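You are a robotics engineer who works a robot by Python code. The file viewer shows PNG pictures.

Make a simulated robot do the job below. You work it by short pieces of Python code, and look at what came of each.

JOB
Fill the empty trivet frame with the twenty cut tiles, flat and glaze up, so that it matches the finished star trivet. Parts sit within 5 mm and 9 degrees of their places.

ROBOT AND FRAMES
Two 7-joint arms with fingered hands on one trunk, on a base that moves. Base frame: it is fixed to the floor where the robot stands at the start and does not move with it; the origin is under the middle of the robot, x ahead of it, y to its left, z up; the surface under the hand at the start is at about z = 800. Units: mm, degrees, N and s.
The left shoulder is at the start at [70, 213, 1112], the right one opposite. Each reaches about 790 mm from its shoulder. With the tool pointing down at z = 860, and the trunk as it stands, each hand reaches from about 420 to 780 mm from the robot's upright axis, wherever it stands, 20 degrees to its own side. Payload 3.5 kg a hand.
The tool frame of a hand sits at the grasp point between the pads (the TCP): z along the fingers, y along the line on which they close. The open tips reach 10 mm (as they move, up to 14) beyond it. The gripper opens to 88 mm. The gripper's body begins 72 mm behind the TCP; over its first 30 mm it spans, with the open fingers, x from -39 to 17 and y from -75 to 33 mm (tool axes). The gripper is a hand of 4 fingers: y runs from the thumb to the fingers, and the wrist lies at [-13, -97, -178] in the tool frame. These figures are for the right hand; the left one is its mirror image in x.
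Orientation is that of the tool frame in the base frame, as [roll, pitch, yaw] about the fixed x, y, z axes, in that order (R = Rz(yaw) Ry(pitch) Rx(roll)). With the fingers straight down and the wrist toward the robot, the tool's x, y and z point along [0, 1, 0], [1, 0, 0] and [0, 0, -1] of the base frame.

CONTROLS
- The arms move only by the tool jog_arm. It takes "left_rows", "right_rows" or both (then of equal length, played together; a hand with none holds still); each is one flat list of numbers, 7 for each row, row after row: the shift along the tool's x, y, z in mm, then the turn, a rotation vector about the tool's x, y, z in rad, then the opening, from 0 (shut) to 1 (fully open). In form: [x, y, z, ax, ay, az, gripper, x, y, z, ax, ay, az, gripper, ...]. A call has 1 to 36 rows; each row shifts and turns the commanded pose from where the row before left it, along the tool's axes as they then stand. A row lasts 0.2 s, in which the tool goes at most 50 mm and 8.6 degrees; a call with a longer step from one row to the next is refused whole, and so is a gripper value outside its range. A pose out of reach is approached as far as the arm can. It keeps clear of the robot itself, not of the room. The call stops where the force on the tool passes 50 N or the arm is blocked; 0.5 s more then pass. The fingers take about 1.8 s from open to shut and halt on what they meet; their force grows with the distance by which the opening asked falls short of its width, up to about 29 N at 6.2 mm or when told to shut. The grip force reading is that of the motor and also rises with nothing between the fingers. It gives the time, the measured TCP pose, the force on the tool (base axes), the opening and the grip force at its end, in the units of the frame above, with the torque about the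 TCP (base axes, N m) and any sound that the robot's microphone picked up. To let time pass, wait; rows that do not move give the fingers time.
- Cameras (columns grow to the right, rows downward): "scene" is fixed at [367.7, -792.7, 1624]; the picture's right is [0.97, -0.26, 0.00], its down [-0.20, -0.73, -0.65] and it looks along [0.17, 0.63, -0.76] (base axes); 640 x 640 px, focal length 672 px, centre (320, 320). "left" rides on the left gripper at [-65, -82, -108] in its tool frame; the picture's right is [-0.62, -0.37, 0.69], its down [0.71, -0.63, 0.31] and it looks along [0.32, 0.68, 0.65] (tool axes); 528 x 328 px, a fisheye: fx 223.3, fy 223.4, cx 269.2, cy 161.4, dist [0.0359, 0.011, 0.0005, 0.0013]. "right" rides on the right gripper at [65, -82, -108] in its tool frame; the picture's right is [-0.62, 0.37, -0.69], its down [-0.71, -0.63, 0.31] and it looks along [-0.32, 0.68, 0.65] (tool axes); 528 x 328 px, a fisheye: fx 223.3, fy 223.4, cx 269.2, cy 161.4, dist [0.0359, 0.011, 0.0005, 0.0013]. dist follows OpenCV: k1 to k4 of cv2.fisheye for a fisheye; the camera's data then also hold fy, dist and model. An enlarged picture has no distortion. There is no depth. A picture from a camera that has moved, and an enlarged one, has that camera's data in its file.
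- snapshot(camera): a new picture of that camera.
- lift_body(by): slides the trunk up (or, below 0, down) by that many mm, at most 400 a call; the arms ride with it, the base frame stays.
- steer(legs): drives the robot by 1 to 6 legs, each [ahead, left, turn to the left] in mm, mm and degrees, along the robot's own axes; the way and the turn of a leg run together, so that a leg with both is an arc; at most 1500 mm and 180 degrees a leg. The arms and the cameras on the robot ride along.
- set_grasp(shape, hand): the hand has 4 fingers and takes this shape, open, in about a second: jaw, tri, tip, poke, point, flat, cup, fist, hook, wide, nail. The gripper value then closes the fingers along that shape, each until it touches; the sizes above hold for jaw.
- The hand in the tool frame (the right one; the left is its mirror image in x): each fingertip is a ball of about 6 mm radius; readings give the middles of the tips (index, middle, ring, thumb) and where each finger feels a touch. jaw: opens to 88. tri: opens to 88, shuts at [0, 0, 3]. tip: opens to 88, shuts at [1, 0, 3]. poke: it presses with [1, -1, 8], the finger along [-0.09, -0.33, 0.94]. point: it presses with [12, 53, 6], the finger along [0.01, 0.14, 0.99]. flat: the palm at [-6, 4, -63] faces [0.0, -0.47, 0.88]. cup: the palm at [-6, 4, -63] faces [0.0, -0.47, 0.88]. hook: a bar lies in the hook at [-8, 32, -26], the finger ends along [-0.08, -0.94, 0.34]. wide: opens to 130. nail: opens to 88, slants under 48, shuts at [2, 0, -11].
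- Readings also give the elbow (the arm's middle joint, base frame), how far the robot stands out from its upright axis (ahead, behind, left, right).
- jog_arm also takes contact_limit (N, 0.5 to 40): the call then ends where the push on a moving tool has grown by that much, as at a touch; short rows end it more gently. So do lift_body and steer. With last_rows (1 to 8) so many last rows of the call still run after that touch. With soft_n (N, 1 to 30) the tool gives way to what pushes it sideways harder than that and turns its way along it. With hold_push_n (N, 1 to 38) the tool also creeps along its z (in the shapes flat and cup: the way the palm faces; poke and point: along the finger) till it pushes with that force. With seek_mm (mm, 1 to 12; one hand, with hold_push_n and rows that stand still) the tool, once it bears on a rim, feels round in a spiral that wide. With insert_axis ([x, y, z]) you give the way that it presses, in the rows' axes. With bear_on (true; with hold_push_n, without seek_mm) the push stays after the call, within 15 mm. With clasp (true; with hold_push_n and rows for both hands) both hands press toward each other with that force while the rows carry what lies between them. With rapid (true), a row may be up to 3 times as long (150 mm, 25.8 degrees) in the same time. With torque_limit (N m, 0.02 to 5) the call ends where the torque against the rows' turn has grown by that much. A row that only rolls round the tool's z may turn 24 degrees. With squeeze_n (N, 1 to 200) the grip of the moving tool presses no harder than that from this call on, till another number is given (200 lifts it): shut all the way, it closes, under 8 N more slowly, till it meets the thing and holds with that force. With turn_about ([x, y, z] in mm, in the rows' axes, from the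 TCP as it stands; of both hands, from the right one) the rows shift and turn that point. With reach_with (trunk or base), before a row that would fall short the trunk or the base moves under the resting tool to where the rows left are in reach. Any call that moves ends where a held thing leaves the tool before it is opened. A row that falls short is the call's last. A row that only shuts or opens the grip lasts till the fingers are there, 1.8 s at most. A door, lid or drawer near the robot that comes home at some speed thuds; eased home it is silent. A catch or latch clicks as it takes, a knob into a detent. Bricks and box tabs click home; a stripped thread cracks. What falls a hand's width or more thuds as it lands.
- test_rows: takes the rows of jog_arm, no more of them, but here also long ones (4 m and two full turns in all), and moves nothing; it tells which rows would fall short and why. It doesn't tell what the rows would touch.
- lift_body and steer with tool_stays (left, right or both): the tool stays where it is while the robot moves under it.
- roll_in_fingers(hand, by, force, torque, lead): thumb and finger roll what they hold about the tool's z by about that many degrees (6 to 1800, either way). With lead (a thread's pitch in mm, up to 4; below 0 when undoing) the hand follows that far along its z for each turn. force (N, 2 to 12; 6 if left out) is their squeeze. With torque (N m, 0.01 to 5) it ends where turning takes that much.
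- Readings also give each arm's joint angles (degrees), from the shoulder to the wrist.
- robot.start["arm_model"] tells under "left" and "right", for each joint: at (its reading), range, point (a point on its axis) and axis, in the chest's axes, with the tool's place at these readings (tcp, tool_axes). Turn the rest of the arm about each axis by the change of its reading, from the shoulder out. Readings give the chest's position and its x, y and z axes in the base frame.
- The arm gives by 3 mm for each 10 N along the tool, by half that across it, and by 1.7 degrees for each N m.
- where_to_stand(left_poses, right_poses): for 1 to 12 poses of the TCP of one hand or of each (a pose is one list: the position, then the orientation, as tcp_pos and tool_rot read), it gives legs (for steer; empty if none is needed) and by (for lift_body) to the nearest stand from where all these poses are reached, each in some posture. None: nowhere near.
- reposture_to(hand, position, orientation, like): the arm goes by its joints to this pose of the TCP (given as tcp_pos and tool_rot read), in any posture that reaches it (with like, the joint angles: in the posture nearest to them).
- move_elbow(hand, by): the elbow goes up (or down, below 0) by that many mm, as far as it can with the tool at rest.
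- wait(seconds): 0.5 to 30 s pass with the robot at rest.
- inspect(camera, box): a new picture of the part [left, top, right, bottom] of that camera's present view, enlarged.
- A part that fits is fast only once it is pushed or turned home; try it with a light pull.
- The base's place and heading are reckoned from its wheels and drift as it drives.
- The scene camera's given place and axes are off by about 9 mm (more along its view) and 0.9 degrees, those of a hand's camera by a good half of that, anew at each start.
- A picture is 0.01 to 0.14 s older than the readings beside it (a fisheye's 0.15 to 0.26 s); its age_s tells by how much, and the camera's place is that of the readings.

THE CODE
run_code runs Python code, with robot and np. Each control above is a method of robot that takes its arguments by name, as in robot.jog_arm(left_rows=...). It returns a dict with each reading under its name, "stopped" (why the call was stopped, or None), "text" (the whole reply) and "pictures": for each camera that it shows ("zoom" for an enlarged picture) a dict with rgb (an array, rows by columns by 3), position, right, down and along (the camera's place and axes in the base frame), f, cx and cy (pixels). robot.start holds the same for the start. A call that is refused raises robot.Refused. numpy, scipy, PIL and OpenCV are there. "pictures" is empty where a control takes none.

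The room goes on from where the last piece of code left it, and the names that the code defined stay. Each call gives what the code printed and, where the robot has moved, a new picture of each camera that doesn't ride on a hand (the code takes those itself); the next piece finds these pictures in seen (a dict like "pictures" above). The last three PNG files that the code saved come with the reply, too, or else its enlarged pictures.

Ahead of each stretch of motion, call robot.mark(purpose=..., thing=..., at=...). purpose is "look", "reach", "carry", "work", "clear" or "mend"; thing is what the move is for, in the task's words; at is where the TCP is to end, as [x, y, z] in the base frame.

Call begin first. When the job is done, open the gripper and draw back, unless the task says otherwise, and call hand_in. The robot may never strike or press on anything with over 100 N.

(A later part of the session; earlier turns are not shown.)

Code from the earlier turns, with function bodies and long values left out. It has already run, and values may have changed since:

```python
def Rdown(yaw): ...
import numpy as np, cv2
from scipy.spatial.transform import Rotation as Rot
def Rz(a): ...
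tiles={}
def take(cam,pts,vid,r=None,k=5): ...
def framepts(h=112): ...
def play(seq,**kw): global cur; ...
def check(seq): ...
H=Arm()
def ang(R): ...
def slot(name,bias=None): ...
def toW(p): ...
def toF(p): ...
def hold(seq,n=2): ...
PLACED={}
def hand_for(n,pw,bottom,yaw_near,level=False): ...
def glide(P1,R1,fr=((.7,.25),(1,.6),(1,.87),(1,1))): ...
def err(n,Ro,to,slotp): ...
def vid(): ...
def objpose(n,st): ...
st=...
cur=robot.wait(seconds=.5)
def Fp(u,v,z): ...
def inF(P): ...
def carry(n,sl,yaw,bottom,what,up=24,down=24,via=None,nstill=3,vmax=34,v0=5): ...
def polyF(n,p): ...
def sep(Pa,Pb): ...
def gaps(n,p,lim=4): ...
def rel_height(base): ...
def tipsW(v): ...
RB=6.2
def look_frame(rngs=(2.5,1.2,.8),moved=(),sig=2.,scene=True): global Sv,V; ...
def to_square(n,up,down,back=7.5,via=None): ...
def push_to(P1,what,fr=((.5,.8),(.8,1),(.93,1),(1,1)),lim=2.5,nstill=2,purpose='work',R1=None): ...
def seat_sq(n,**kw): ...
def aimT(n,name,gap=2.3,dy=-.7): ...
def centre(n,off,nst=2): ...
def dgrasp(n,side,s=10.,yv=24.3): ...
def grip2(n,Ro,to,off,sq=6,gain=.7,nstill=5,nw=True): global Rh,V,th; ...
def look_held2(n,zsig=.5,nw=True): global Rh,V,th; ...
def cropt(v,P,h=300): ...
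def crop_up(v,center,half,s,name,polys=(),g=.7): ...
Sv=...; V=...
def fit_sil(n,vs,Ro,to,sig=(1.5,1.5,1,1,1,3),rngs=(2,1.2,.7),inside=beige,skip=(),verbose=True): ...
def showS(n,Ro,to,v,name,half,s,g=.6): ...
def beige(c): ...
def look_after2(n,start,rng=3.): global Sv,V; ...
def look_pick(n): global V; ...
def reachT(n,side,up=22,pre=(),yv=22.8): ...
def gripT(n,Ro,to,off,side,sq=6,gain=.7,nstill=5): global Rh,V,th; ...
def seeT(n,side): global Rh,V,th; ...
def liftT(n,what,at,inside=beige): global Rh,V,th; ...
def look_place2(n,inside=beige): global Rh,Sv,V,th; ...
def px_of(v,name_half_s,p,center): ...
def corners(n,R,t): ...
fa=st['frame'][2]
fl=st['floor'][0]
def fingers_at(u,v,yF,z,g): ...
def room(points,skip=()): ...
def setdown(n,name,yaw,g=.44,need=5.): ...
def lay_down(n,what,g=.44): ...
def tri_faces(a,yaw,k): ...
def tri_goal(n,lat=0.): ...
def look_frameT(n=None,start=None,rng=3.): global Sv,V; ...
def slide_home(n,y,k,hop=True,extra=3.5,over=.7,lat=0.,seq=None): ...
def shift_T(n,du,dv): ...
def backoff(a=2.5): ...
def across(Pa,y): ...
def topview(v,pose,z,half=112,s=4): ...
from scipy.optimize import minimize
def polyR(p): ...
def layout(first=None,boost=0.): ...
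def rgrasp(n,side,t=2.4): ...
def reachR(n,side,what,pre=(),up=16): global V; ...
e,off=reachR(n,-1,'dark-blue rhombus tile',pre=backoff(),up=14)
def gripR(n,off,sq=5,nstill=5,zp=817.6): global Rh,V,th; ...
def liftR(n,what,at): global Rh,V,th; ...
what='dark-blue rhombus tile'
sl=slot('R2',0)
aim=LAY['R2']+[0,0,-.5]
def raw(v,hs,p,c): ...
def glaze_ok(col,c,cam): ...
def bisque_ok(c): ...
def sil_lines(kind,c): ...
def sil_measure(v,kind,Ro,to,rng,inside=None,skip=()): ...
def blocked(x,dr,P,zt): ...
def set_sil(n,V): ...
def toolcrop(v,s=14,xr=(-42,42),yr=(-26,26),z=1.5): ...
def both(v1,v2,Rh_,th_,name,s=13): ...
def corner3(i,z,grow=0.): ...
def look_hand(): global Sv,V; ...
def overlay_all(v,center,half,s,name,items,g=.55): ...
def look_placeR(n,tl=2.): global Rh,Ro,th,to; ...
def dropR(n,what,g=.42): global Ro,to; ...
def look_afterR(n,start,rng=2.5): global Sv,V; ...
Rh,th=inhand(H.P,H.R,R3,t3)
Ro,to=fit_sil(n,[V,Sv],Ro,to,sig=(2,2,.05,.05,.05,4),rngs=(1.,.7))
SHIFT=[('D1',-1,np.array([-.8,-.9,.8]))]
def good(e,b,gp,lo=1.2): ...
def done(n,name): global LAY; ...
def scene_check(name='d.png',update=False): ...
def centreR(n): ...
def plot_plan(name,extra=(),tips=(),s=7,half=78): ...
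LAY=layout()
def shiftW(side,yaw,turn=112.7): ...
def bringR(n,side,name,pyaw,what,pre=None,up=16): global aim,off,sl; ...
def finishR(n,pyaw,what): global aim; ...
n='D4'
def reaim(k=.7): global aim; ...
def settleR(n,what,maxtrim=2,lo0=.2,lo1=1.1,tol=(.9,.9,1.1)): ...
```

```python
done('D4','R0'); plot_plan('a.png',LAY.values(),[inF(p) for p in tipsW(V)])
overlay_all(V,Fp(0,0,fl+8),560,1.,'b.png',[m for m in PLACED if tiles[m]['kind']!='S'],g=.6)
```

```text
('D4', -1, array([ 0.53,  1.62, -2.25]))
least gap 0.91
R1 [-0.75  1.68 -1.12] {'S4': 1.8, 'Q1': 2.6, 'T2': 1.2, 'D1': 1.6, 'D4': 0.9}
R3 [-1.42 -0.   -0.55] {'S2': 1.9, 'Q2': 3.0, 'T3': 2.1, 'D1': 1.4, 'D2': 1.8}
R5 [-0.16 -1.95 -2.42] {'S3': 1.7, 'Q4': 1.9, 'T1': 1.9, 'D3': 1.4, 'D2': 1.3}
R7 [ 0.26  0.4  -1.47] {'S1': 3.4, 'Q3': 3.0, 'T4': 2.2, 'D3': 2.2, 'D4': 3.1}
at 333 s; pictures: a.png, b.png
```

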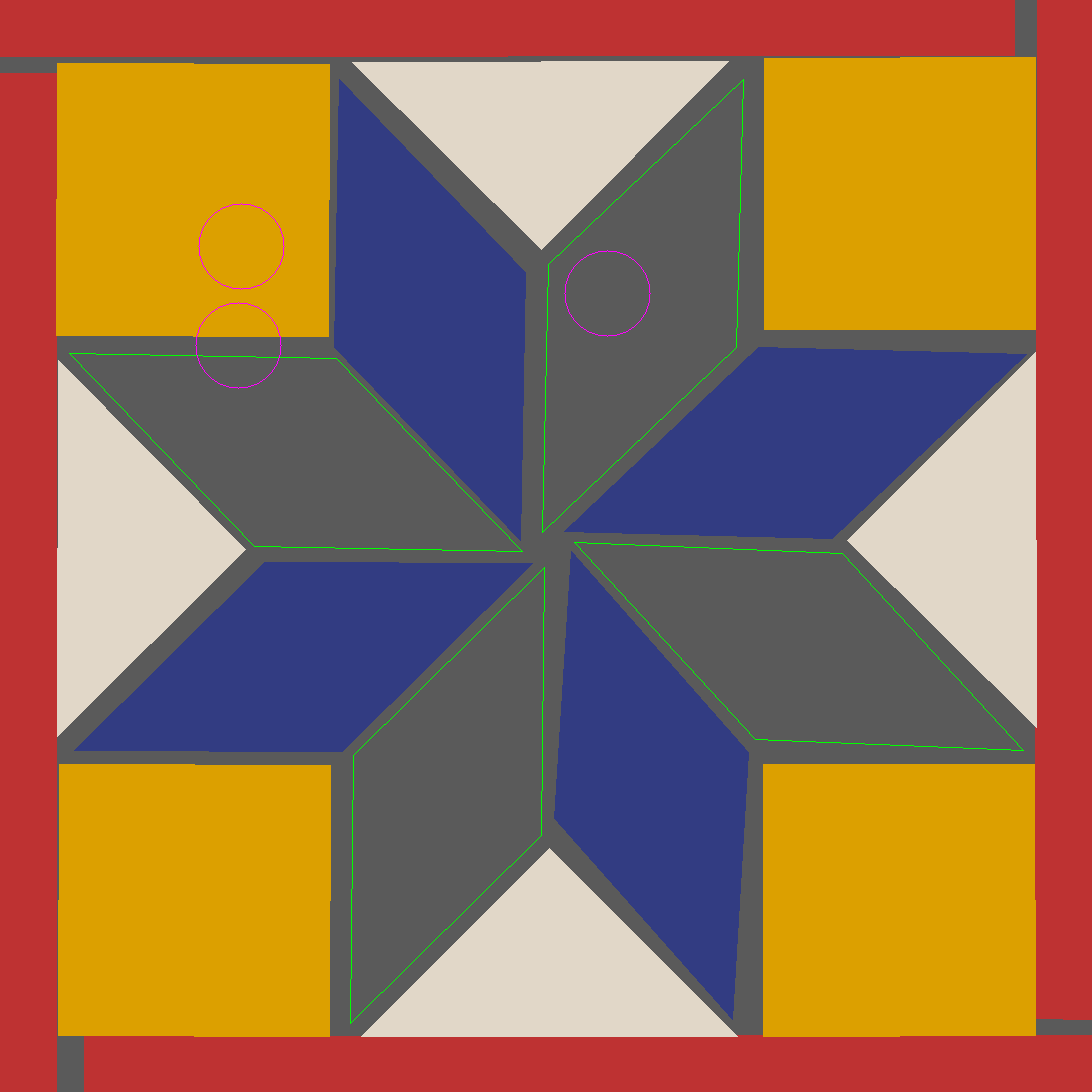

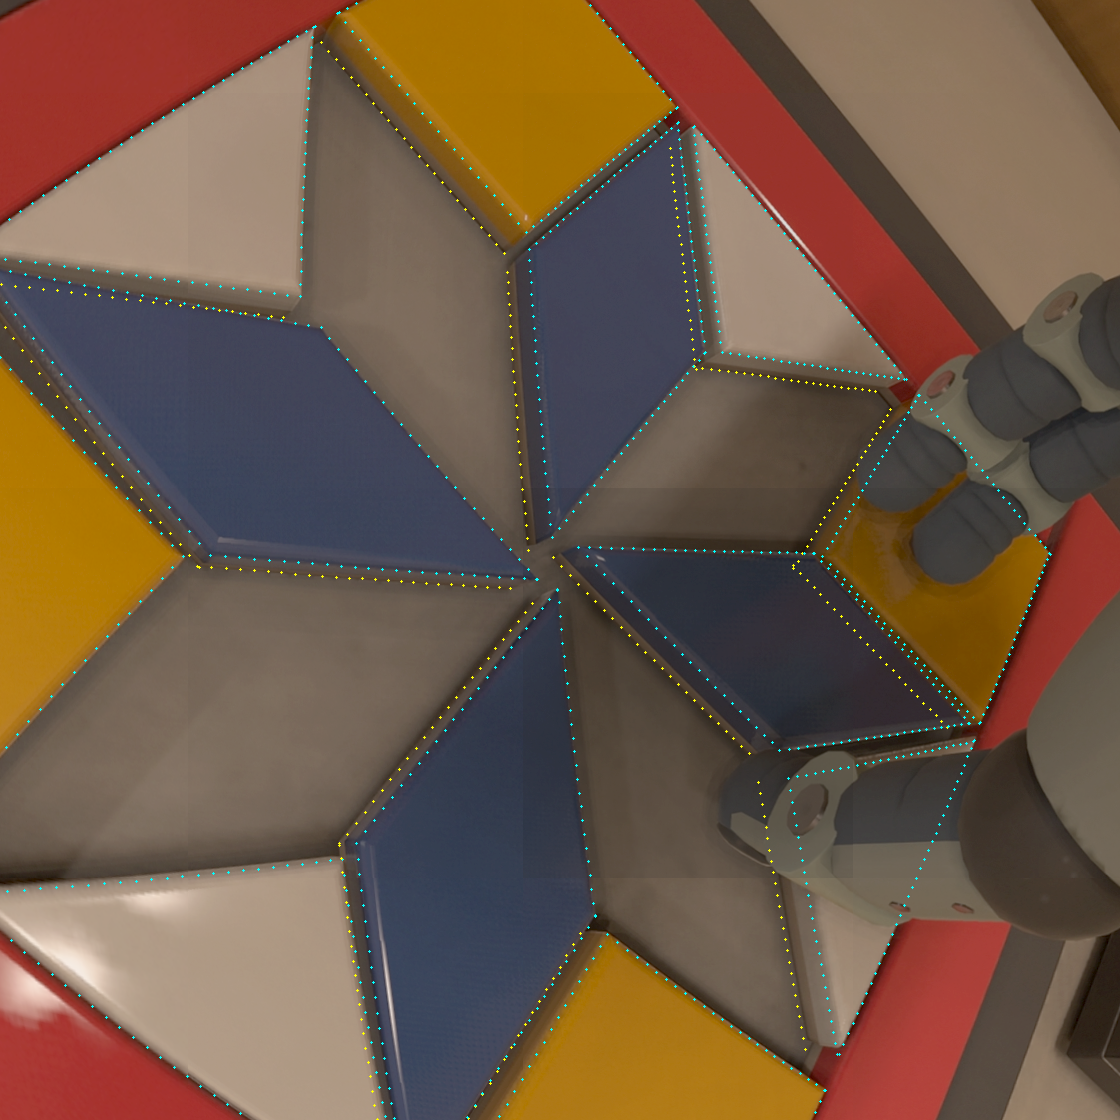

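```python
def hole(k,poses):
    name='R%d'%k; s0=slot(name,0); fx=[polyF(m,poses.get(m,toF(st[m]))) for m in PLACED]; fx=[P for P in fx if sep(polyR(s0),P)<7]
    G=lambda x:np.array([sep(polyR(s0+x),P) for P in fx])
    so=minimize(lambda x:np.log(np.exp(-G(x)*3).sum())+.002*(x**2).sum(),np.r_[s0[:2]/37,0],method='Nelder-Mead',options=dict(initial_simplex=np.r_[s0[:2]/37,0]+np.vstack([np.zeros(3),np.eye(3)*.7]),xatol=.02,fatol=1e-3))
    return round(G(so.x).min(),2),so.x.round(1)
def moved(m,a,d,r): return toF(st[m])+np.r_[d*np.cos(np.radians(a)),d*np.sin(np.radians(a)),r]
for lab,ps in(('none',{}),('D4',{'D4':moved('D4',-25,2.4,.5)}),('D4 D2',{'D4':moved('D4',-25,2.4,.5),'D2':moved('D2',155,1.2,2.2)}),
   ('D4 D2 more',{'D4':moved('D4',-25,2.4,.5),'D2':moved('D2',155,1.6,1.5)}),
   ('D4 D2 D1',{'D4':moved('D4',-25,2.4,.5),'D2':moved('D2',155,1.4,2.),'D1':moved('D1',65,1.4,-.3)})):
    print(lab,[hole(k,ps) for k in(1,3,5,7)])
```

```text
none [(np.float64(1.01), array([-0.8,  1.8, -1.1])), (np.float64(1.56), array([-1.6, -0. , -0.8])), (np.float64(1.39), array([-0.3, -2.1, -2.6])), (np.float64(2.2), array([ 0.2,  0.5, -1.5]))]
D4 [(np.float64(2.13), array([-0.3,  0.7, -0.6])), (np.float64(1.56), array([-1.6, -0. , -0.8])), (np.float64(1.39), array([-0.3, -2.1, -2.6])), (np.float64(2.16), array([ 0.8, -0.2, -1.4]))]
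D4 D2 [(np.float64(2.14), array([-0.3,  0.7, -0.6])), (np.float64(1.5), array([-1.8,  0.2, -1.2])), (np.float64(2.15), array([-0.3, -1. , -1.3])), (np.float64(2.16), array([ 0.8, -0.2, -1.4]))]
D4 D2 more [(np.float64(2.15), array([-0.3,  0.7, -0.6])), (np.float64(1.46), array([-1.9,  0.3, -1.3])), (np.float64(2.15), array([-0.3, -1. , -1.5])), (np.float64(2.16), array([ 0.8, -0.2, -1.4]))]
D4 D2 D1 [(np.float64(2.09), array([-0.1,  0.9, -0.5])), (np.float64(2.06), array([-1.1,  0.7, -0.5])), (np.float64(2.17), array([-0.3, -0.9, -1.5])), (np.float64(2.16), array([ 0.8, -0.2, -1.4]))]
at 333 s; pictures: none, as the robot has not moved
```

```python
def Rtilt(yaw,a=12.): return Rdown(yaw)@Rot.from_rotvec([-np.radians(a),0,0]).as_matrix()
def thumb_off(): return np.array([0,-(6.5+44*H.g),2.5])
def thumbW(): return H.P+H.R@thumb_off()
def contact(m,d,a):
    """ball centre against the dark tile's inner side that faces the next slot, d from its inner point"""
    P=polyF(m,toF(st[m])); i=np.argmin(np.linalg.norm(P,axis=1)); dirv=np.array([np.cos(np.radians(a)),np.sin(np.radians(a))]); best=None
    for j in(i-1,(i+1)%4):
        e=(P[j]-P[i])/np.linalg.norm(P[j]-P[i]); nn=np.array([e[1],-e[0]]); nn*=np.sign(nn@(P[i]-P.mean(0)))
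        if best is None or nn@dirv<best[0]: best=(nn@dirv,P[i]+e*d+nn*(RB-.15),nn)
    return best[1],best[2],dirv
def thumb_to(q,yaw,what,zc=8.3):
    R1=Rtilt(yaw); T0=thumbW(); T1=Fp(q[0],q[1],fl+zc); zt=fl+18.
    robot.mark(purpose='reach',thing=what,at=[float(a) for a in T1-R1@thumb_off()])
    e=Rot.from_matrix(R1@H.R.T).as_rotvec(); N=max(4,int(np.ceil(np.degrees(np.linalg.norm(e))/7.))); pts=[]
    if T0[2]<fl+12: pts+=[(np.r_[T0[:2]+H.away*1.5,fl+12.],0.),(np.r_[T0[:2]+H.away*2.5,zt],0.)]; T0=pts[-1][0]
    else: pts+=[(T0+[0,0,3],0.)]; T0=pts[-1][0]
    for i in range(1,N+1):
        t=i/N; s=t*t*(3-2*t)*.6+.4*t; pts.append((np.r_[T0[:2]+(T1[:2]-T0[:2])*s,T0[2]+(zt-T0[2])*t+3*np.sin(np.pi*t)],t))
    pts+=[(np.r_[T1[:2],z],1.) for z in(fl+13,fl+9.5,T1[2],T1[2],T1[2])]
    seq=[]
    for T,t in pts:
        R=Rot.from_rotvec(e*t).as_matrix()@H.R; seq.append((T-R@thumb_off(),R,H.g))
    c=check(seq)
    if 'every row' not in c: print(c); return False
    r=play(seq); print(r.get('right_touch'),r['right_fingertips']); look_frameT(); T=thumbW(); print('thumb at',inF(T),'%.1f'%(T[2]-fl),'wanted',q)
    return not r['stopped']
def refit(m):
    global Sv
    Sv=take('scene',np.vstack([framepts(),framepts(90)+[0,0,14]]),'S'+vid()); Sv['objs']=['frame']+list(PLACED); set_sil(m,V)
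    R_,t_=fit_sil(m,[V,Sv],*objpose(m,st),sig=(2,2,.05,.05,.05,4),rngs=(2.5,1.6,1.,.7)); print(m,'moved',err(m,R_,t_,toF(st[m])),'err',err(m,R_,t_,slot(PLACED[m],0)),gaps(m,toF(np.r_[t_[:2],ang(R_)])))
    st[m]=np.r_[t_[:2],ang(R_)]; showS(m,R_,t_,V,'a.png',400,1.3,g=.55); showS(m,R_,t_,Sv,'b.png',130,3.4,g=.55)
def thumb_push(m,c,dirv,dist,what):
    T0=thumbW(); Tc=Fp(c[0]-dirv[0]*1.2,c[1]-dirv[1]*1.2,fl+7.9); T1=Fp(*(c+dirv*dist),fl+7.9); o=H.R@thumb_off()
    robot.mark(purpose='work',thing=what,at=[float(a) for a in T1-o])
    r=play(hold([(T-o,H.R,H.g) for T in(Tc,(Tc+T1)/2,T1)],2),contact_limit=2.5); print(r['stopped'],r.get('right_touch'))
    H.away=-(Rz(fa)@np.r_[dirv,0])[:2]
    keep=PLACED.pop(m); look_frameT(); PLACED[m]=keep; T=thumbW(); print('thumb at',inF(T),'%.1f'%(T[2]-fl),'wanted',inF(T1)); refit(m)
what='dark-blue rhombus tile'
c,nn,dirv=contact('D4',27,-25); q=c+nn*4.5; print(c,q,'room %.1f'%(room([q])-RB))
print(thumb_to(q,62,what)); overlay_all(V,Fp(*q,fl+8),420,1.2,'a.png',['D4','D1','T2','Q1'],g=.6)
```

```text
[16.12 26.8 ] [13.   30.04] room 4.3
t 335.1 rows 11 P [578.76 113.83 829.05] yaw 62.0 meas-bel [-0.56 -0.43 -0.05] [ 0.14  0.04 -0.  ] F [0.1, -0.5, 1.8] gap 39.6 gf 0.0
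None [[7.1, 25.9, 3.2], [-7.8, 25.4, 4.0], [-21.2, -6.2, -46.9], [0.2, -26.9, 1.9]]
hand vis-bel [-0.47  0.6  -0.26] at [23.19 53.45] z over floor 15.9
thumb at [12.51 30.62] 8.0 wanted [13.   30.04]
True
at 335 s; pictures: scene, a.png
```

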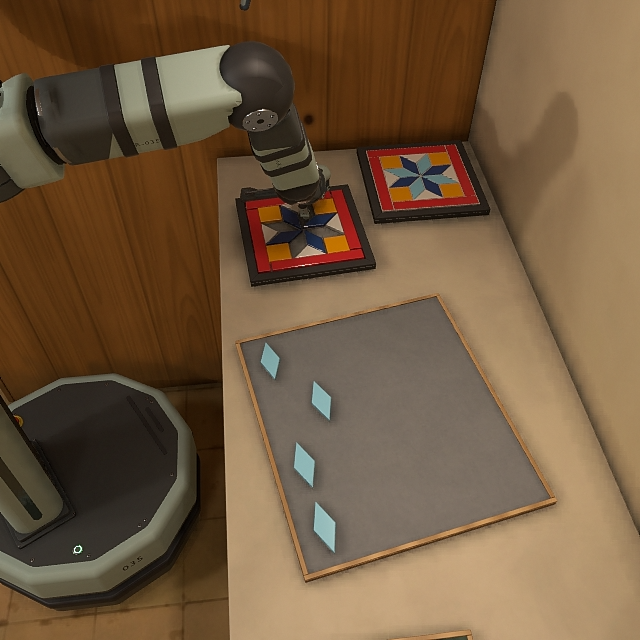

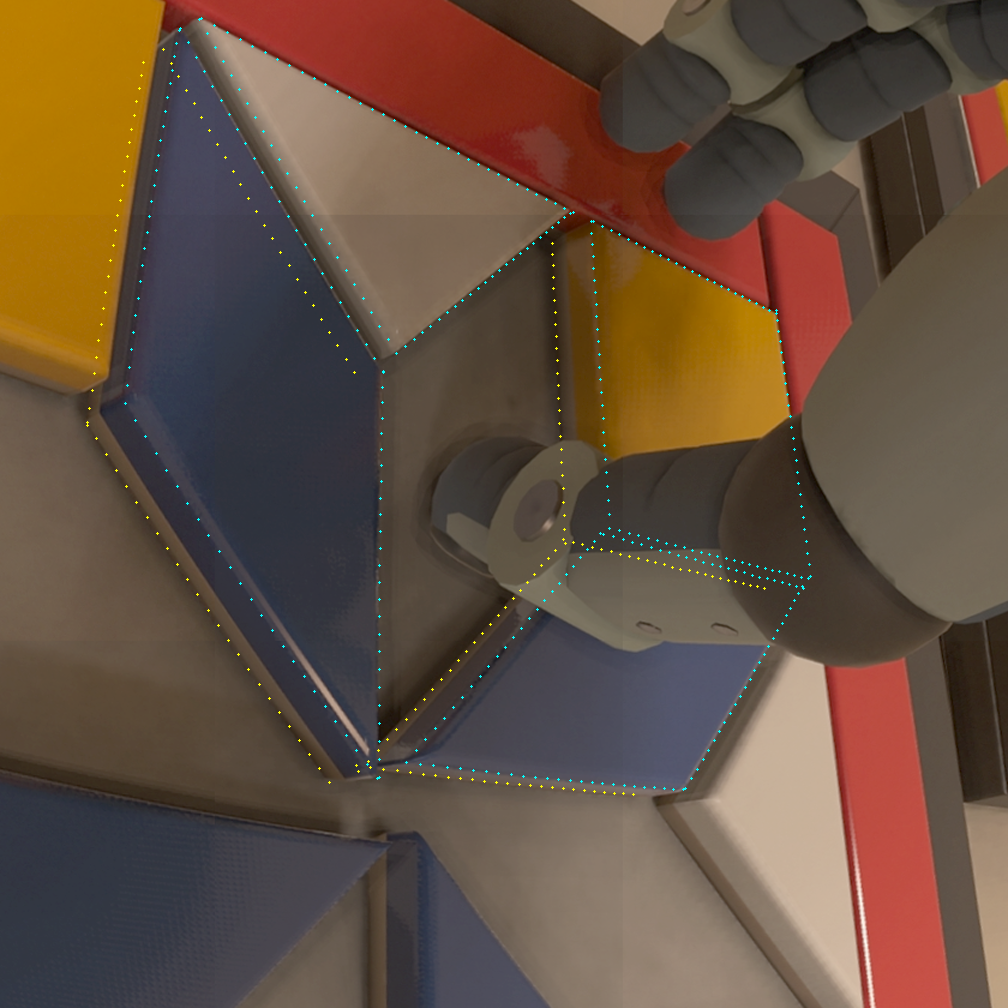

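```python
thumb_push('D4',c,dirv,2.5,what); print([hole(k,{}) for k in(1,3,5,7)])
```

```text
t 336.3 rows 5 P [583.91 109.26 828.67] yaw 62.0 meas-bel [-0.81 -0.76 -0.67] [ 0.04 -0.07 -0.07] F [-0.1, 0.3, -0.3] gap 39.7 gf 0.1
None None
hand vis-bel [-0.34 -0.85 -0.53] at [28.77 47.7 ] z over floor 15.3
thumb at [18.1  24.87] 7.4 wanted [18.39 25.74]
sil dx [ 2.11 -2.6   0.01  0.   -0.    2.75] sd [0.25 0.17 0.05 0.05 0.05 0.49] [('right', [(1, 'f', 10, -0.3), (3, 'n', 15, 0.0), (4, 'v', 3, -0.12)]), ('scene', [(0, 'n', 19, -0.34), (1, 'n', 1, -0.06), (2, 'f', 20, -0.43), (3, 'f', 17, -0.11), (4, 'v', 2, -0.47), (6, 'g', 21, -0.01)])]
D4 moved [ 2.24 -2.49  2.75] err [ 1.91 -0.01  1.64] {'S1': 1.7, 'Q1': 2.5, 'T4': 0.3, 'D3': 2.7, 'D2': 3.4}
[(np.float64(2.59), array([-0.3,  0.1, -0.2])), (np.float64(1.56), array([-1.6, -0. , -0.8])), (np.float64(1.39), array([-0.3, -2.1, -2.6])), (np.float64(1.44), array([ 1.8, -1.4, -0.4]))]
at 336 s; pictures: scene, a.png, b.png
```

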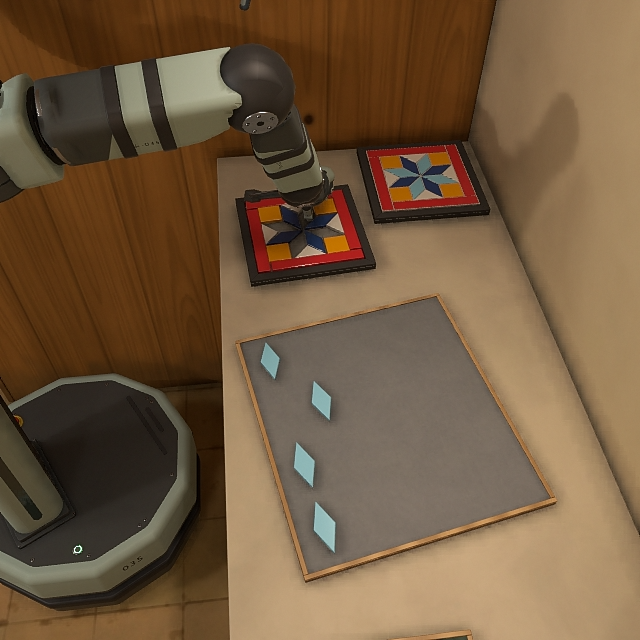

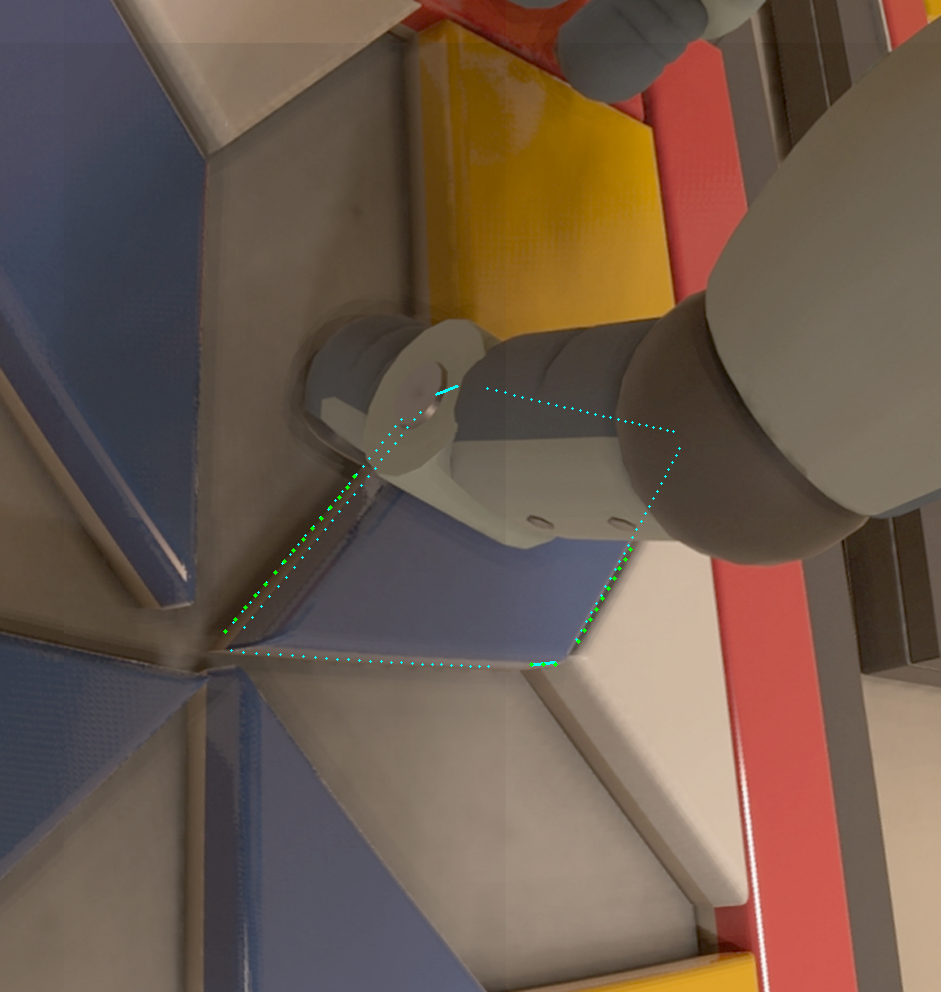

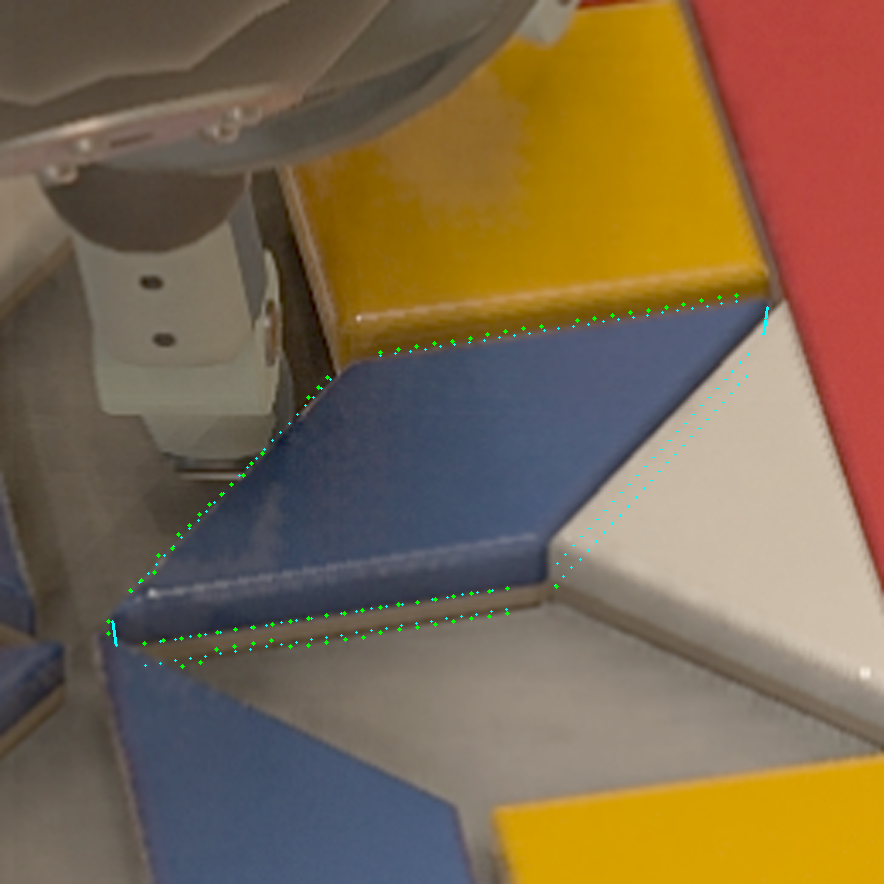

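```python
c,nn,dirv=contact('D1',29,65); q=c+nn*3.8; print(c,q,'room %.1f'%(room([q])-RB))
if thumb_to(q,58,what):
    thumb_push('D1',c,dirv,1.1,what); print([hole(k,{}) for k in(1,3,5,7)])
```

```text
[-27.11  18.35] [-29.81  15.68] room 3.6
t 338.6 rows 11 P [536.8  100.77 829.05] yaw 58.0 meas-bel [ 1.2  -0.67  0.15] [ 0.22 -0.02 -0.1 ] F [0.1, 1.1, -0.3] gap 39.7 gf 0.1
None [[7.1, 25.9, 3.2], [-7.8, 25.4, 4.0], [-21.2, -6.2, -46.9], [0.2, -26.9, 1.9]]
hand vis-bel [2.02 0.18 0.13] at [-15.54  37.98] z over floor 16.3
thumb at [-27.82  16.01] 8.3 wanted [-29.81  15.68]
t 339.8 rows 5 P [540.17 104.23 828.75] yaw 57.9 meas-bel [-0.37  0.07 -0.75] [0.04 0.1  0.01] F [0.3, -0.1, 0.0] gap 39.7 gf 0.0
None None
hand vis-bel [-1.   -0.17 -0.23] at [-15.35  41.11] z over floor 15.7
thumb at [-27.62  19.12] 7.7 wanted [-26.65  19.35]
sil dx [-0.02  0.22  0.01  0.    0.   -0.13] sd [0.15 0.19 0.05 0.05 0.05 0.34] [('right', [(1, 'n', 5, -0.05), (2, 'f', 7, -0.09), (3, 'f', 21, -0.02), (4, 'v', 1, -0.15), (5, 'v', 3, -0.15), (7, 'g', 2, 0.07)]), ('scene', [(1, 'n', 14, -0.14), (2, 'f', 21, 0.07), (3, 'f', 6, 0.08), (5, 'v', 2, -0.32), (6, 'g', 15, 0.16)])]
D1 moved [-0.04  0.22 -0.13] err [-1.7   0.85 -0.36] {'S4': 2.3, 'Q2': 1.9, 'T2': 3.0}
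[(np.float64(2.6), array([-0.3,  0. , -0.2])), (np.float64(1.62), array([-1.5,  0. , -0.8])), (np.float64(1.39), array([-0.3, -2.1, -2.6])), (np.float64(1.44), array([ 1.8, -1.4, -0.4]))]
at 340 s; pictures: scene, a.png, b.png
```

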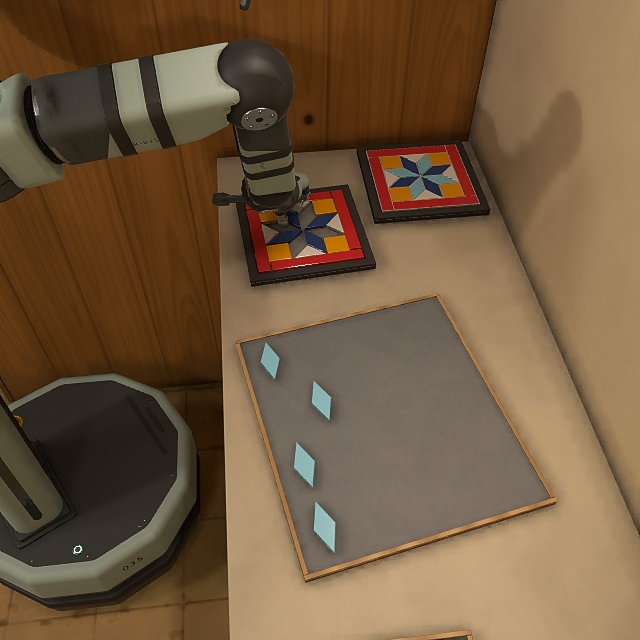

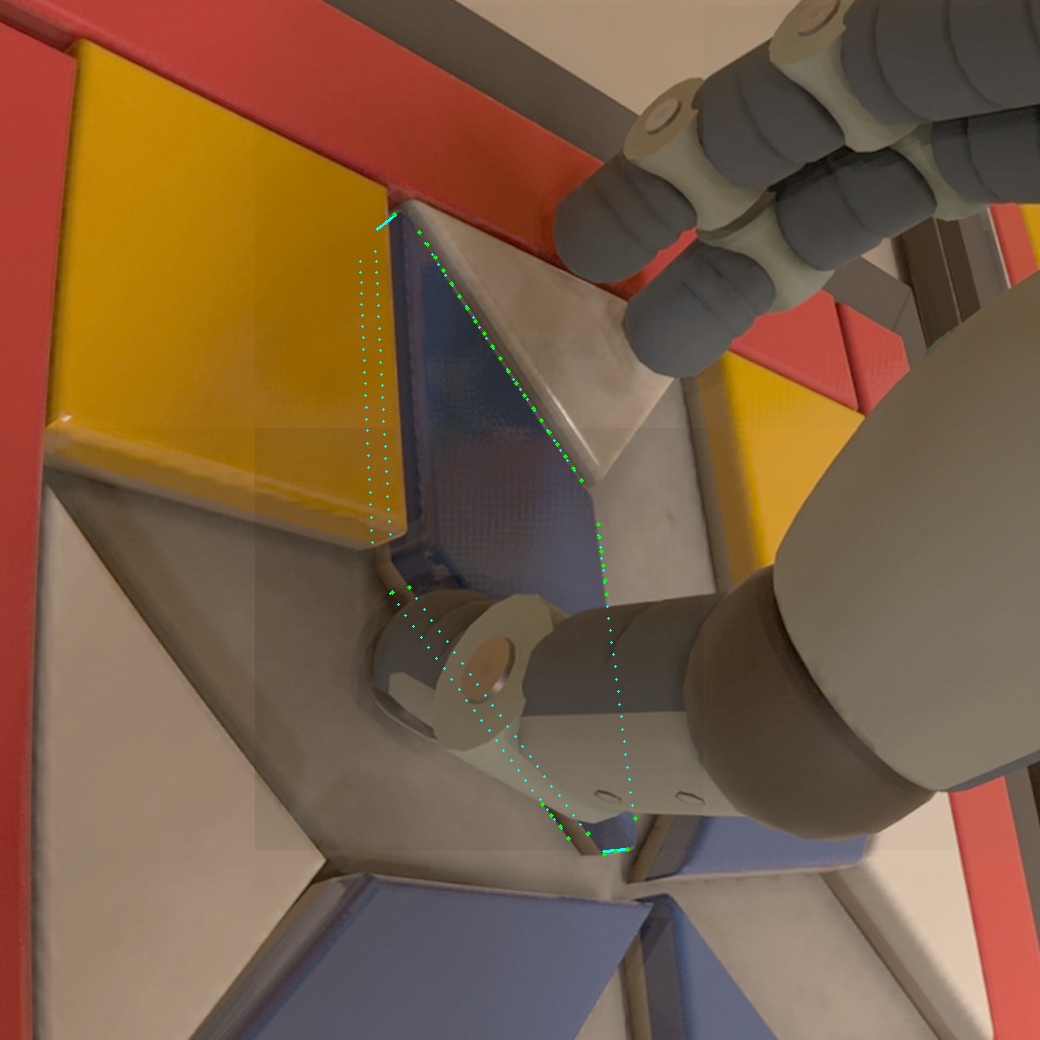

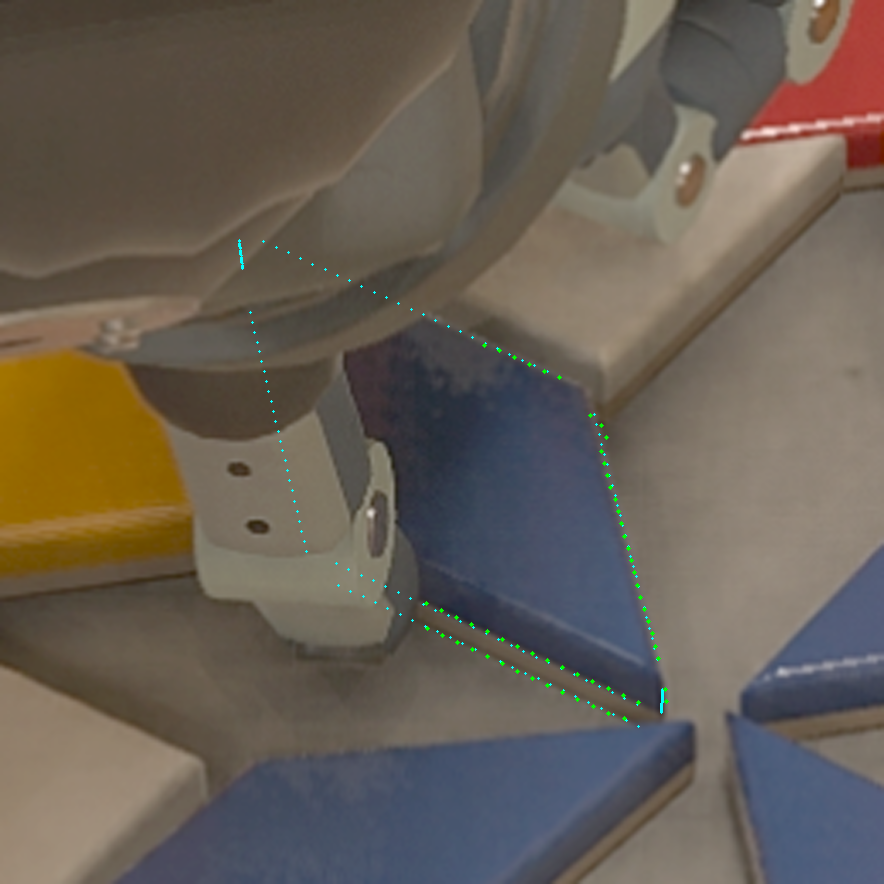

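```python
import inspect as _ins
look_frameT()
print('thumb',inF(thumbW()),thumbW()[2]-fl)
refit('D1')
for k in (1,3,5,7): print(k,hole(k,{}))
plot_plan('c.png',extra=[slot('R%d'%k,0) for k in (1,3,5,7)],tips=[inF(thumbW())])
for m in ['D1','D2','D3','D4']: print(m,PLACED[m],toF(st[m]),toF(st[m])-slot(PLACED[m],0))
```

```text
hand vis-bel [ 0.02 -0.    0.  ] at [-15.33  41.1 ] z over floor 15.7
thumb [-27.6   19.12] 7.69134959176472
sil dx [ 0.07 -0.05  0.01 -0.    0.   -0.09] sd [0.16 0.21 0.05 0.05 0.05 0.34] [('right', [(1, 'n', 7, 0.01), (2, 'f', 7, -0.07), (3, 'f', 21, -0.02), (4, 'v', 1, -0.26), (5, 'v', 3, -0.32), (7, 'g', 2, 0.07)]), ('scene', [(1, 'n', 14, -0.15), (2, 'f', 21, 0.1), (3, 'f', 6, 0.08), (5, 'v', 2, -0.27), (6, 'g', 15, 0.16)])]
D1 moved [ 0.07 -0.05 -0.09] err [-1.62  0.8  -0.45] {'S4': 2.3, 'Q2': 1.9, 'T2': 2.9}
1 (np.float64(2.55), array([-0.3,  0.1, -0.2]))
3 (np.float64(1.63), array([-1.5,  0.1, -0.8]))
5 (np.float64(1.39), array([-0.3, -2.1, -2.6]))
7 (np.float64(1.44), array([ 1.8, -1.4, -0.4]))
D1 R2 [-15.76  34.93 112.05] [-1.62  0.8  -0.45]
D2 R4 [ -34.15  -15.01 -161.02] [  -0.03   -0.87 -363.52]
D3 R6 [ 14.77 -35.56 111.03] [   0.63   -1.44 -181.47]
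D4 R0 [  36.03   14.13 -155.86] [   1.91   -0.01 -178.36]
at 340 s; pictures: a.png, b.png, c.png
```

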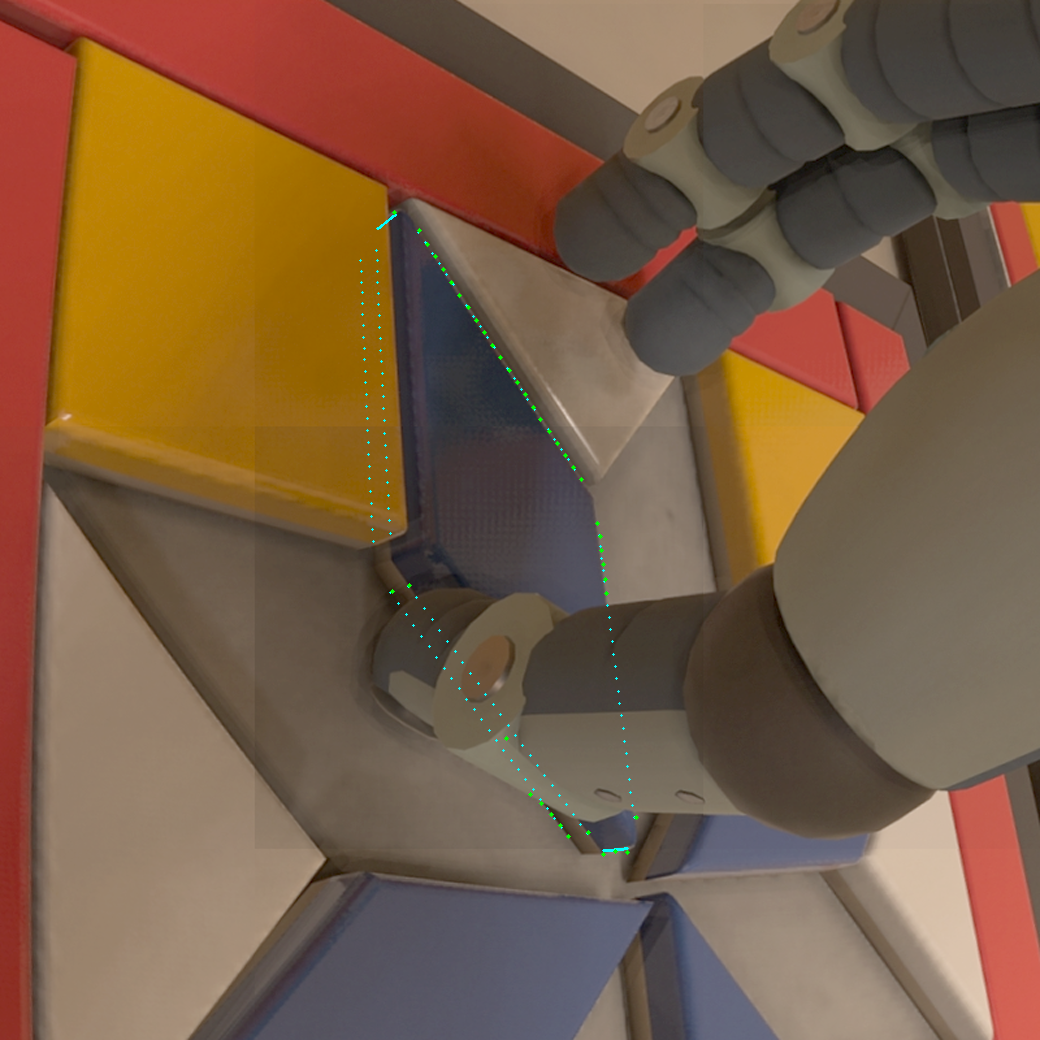

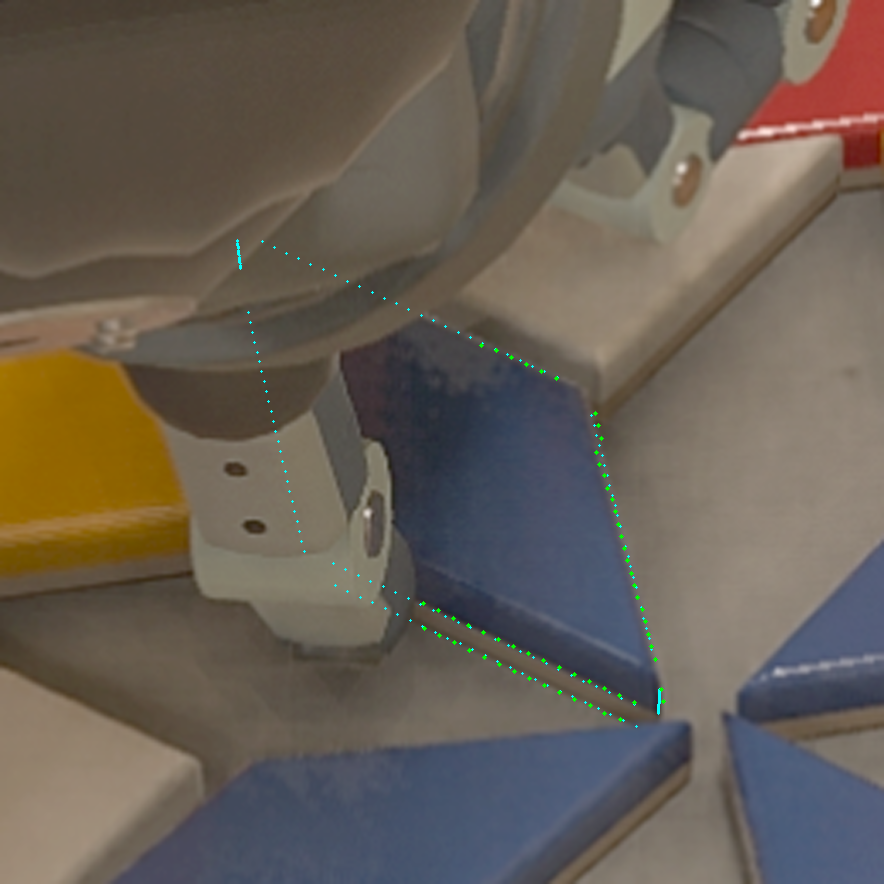

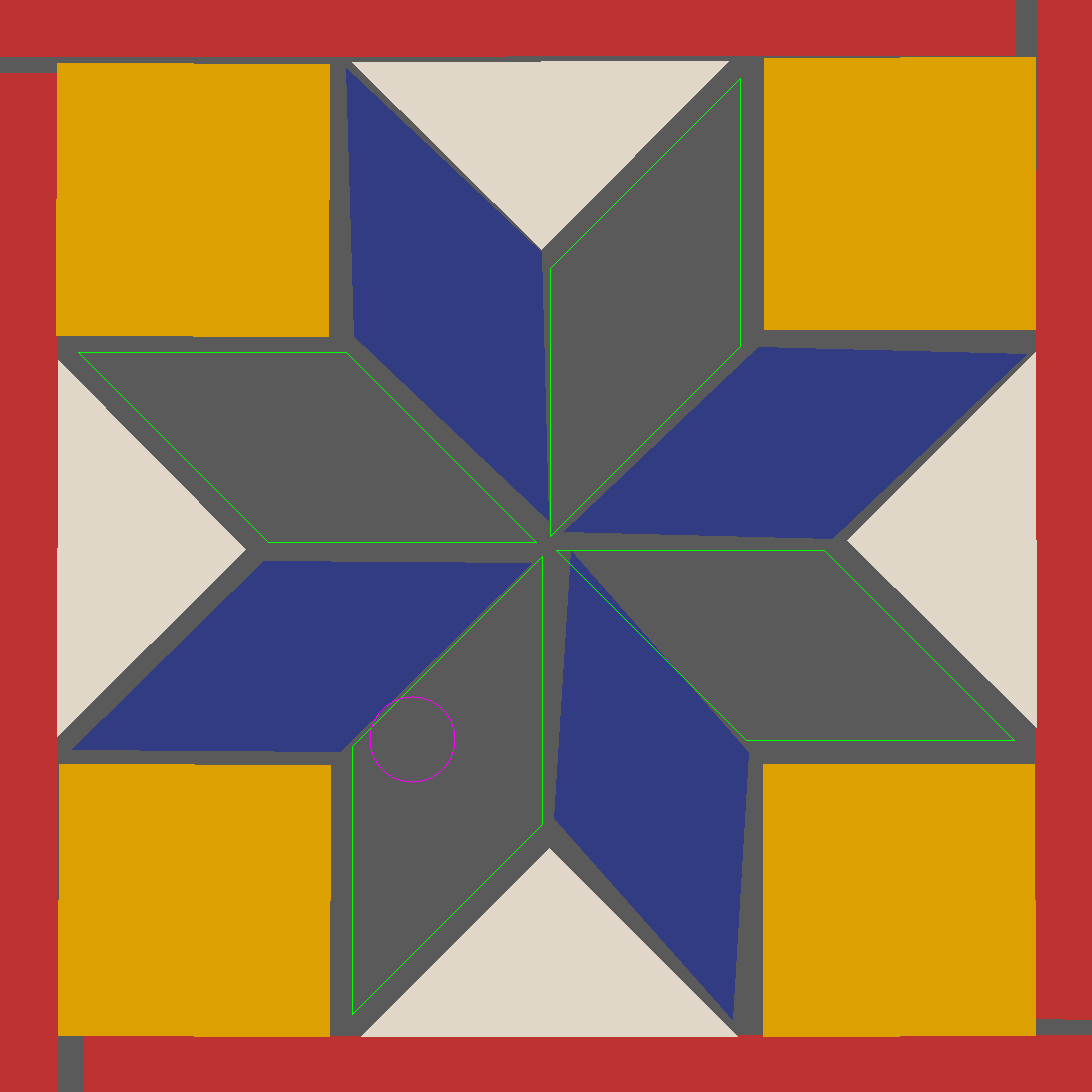

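```python
what='dark-blue rhombus tile'
dirv=np.array([np.cos(np.radians(58)),np.sin(np.radians(58))])
dW=Rz(fa)@np.r_[dirv,0]
P1=H.P+dW*1.45+[0,0,.2]
robot.mark(purpose='work',thing=what,at=[float(a) for a in P1])
r=play(hold([(P1,H.R,H.g)],2),contact_limit=2.5); print(r['stopped'],r.get('right_touch'))
H.away=-dW[:2]
keep=PLACED.pop('D1'); look_frameT(); PLACED['D1']=keep; print('thumb',inF(thumbW()),thumbW()[2]-fl); refit('D1')
for k in (1,3,5,7): print(k,hole(k,{}))
```

```text
t 340.6 rows 3 P [540.02 105.24 828.72] yaw 57.9 meas-bel [-0.12  0.16 -0.62] [ 0.01 -0.02 -0.13] F [-0.4, 0.0, 1.0] gap 39.7 gf 0.0
None None
hand vis-bel [-0.03  0.7  -0.07] at [-14.62  43.03] z over floor 15.8
thumb [-26.91  21.05] 7.812272741558218
sil dx [0.93 1.56 0.01 0.   0.   0.52] sd [0.15 0.19 0.05 0.05 0.05 0.34] [('right', [(1, 'n', 5, -0.06), (2, 'f', 7, -0.07), (3, 'f', 20, -0.03), (4, 'v', 1, -0.2), (5, 'v', 3, -0.24), (7, 'g', 2, -0.03)]), ('scene', [(1, 'n', 15, -0.14), (2, 'f', 21, 0.11), (3, 'f', 5, 0.07), (5, 'v', 2, -0.25), (6, 'g', 15, 0.16)])]
D1 moved [0.85 1.61 0.52] err [-0.77  2.41  0.06] {'S4': 0.8, 'Q2': 2.7, 'T2': 1.3, 'D3': 3.6}
1 (np.float64(2.17), array([0.2, 0.4, 0.1]))
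3 (np.float64(2.36), array([-0.7,  0.6, -0.2]))
5 (np.float64(1.39), array([-0.3, -2.1, -2.6]))
7 (np.float64(1.44), array([ 1.8, -1.4, -0.4]))
at 341 s; pictures: scene, a.png, b.png
```

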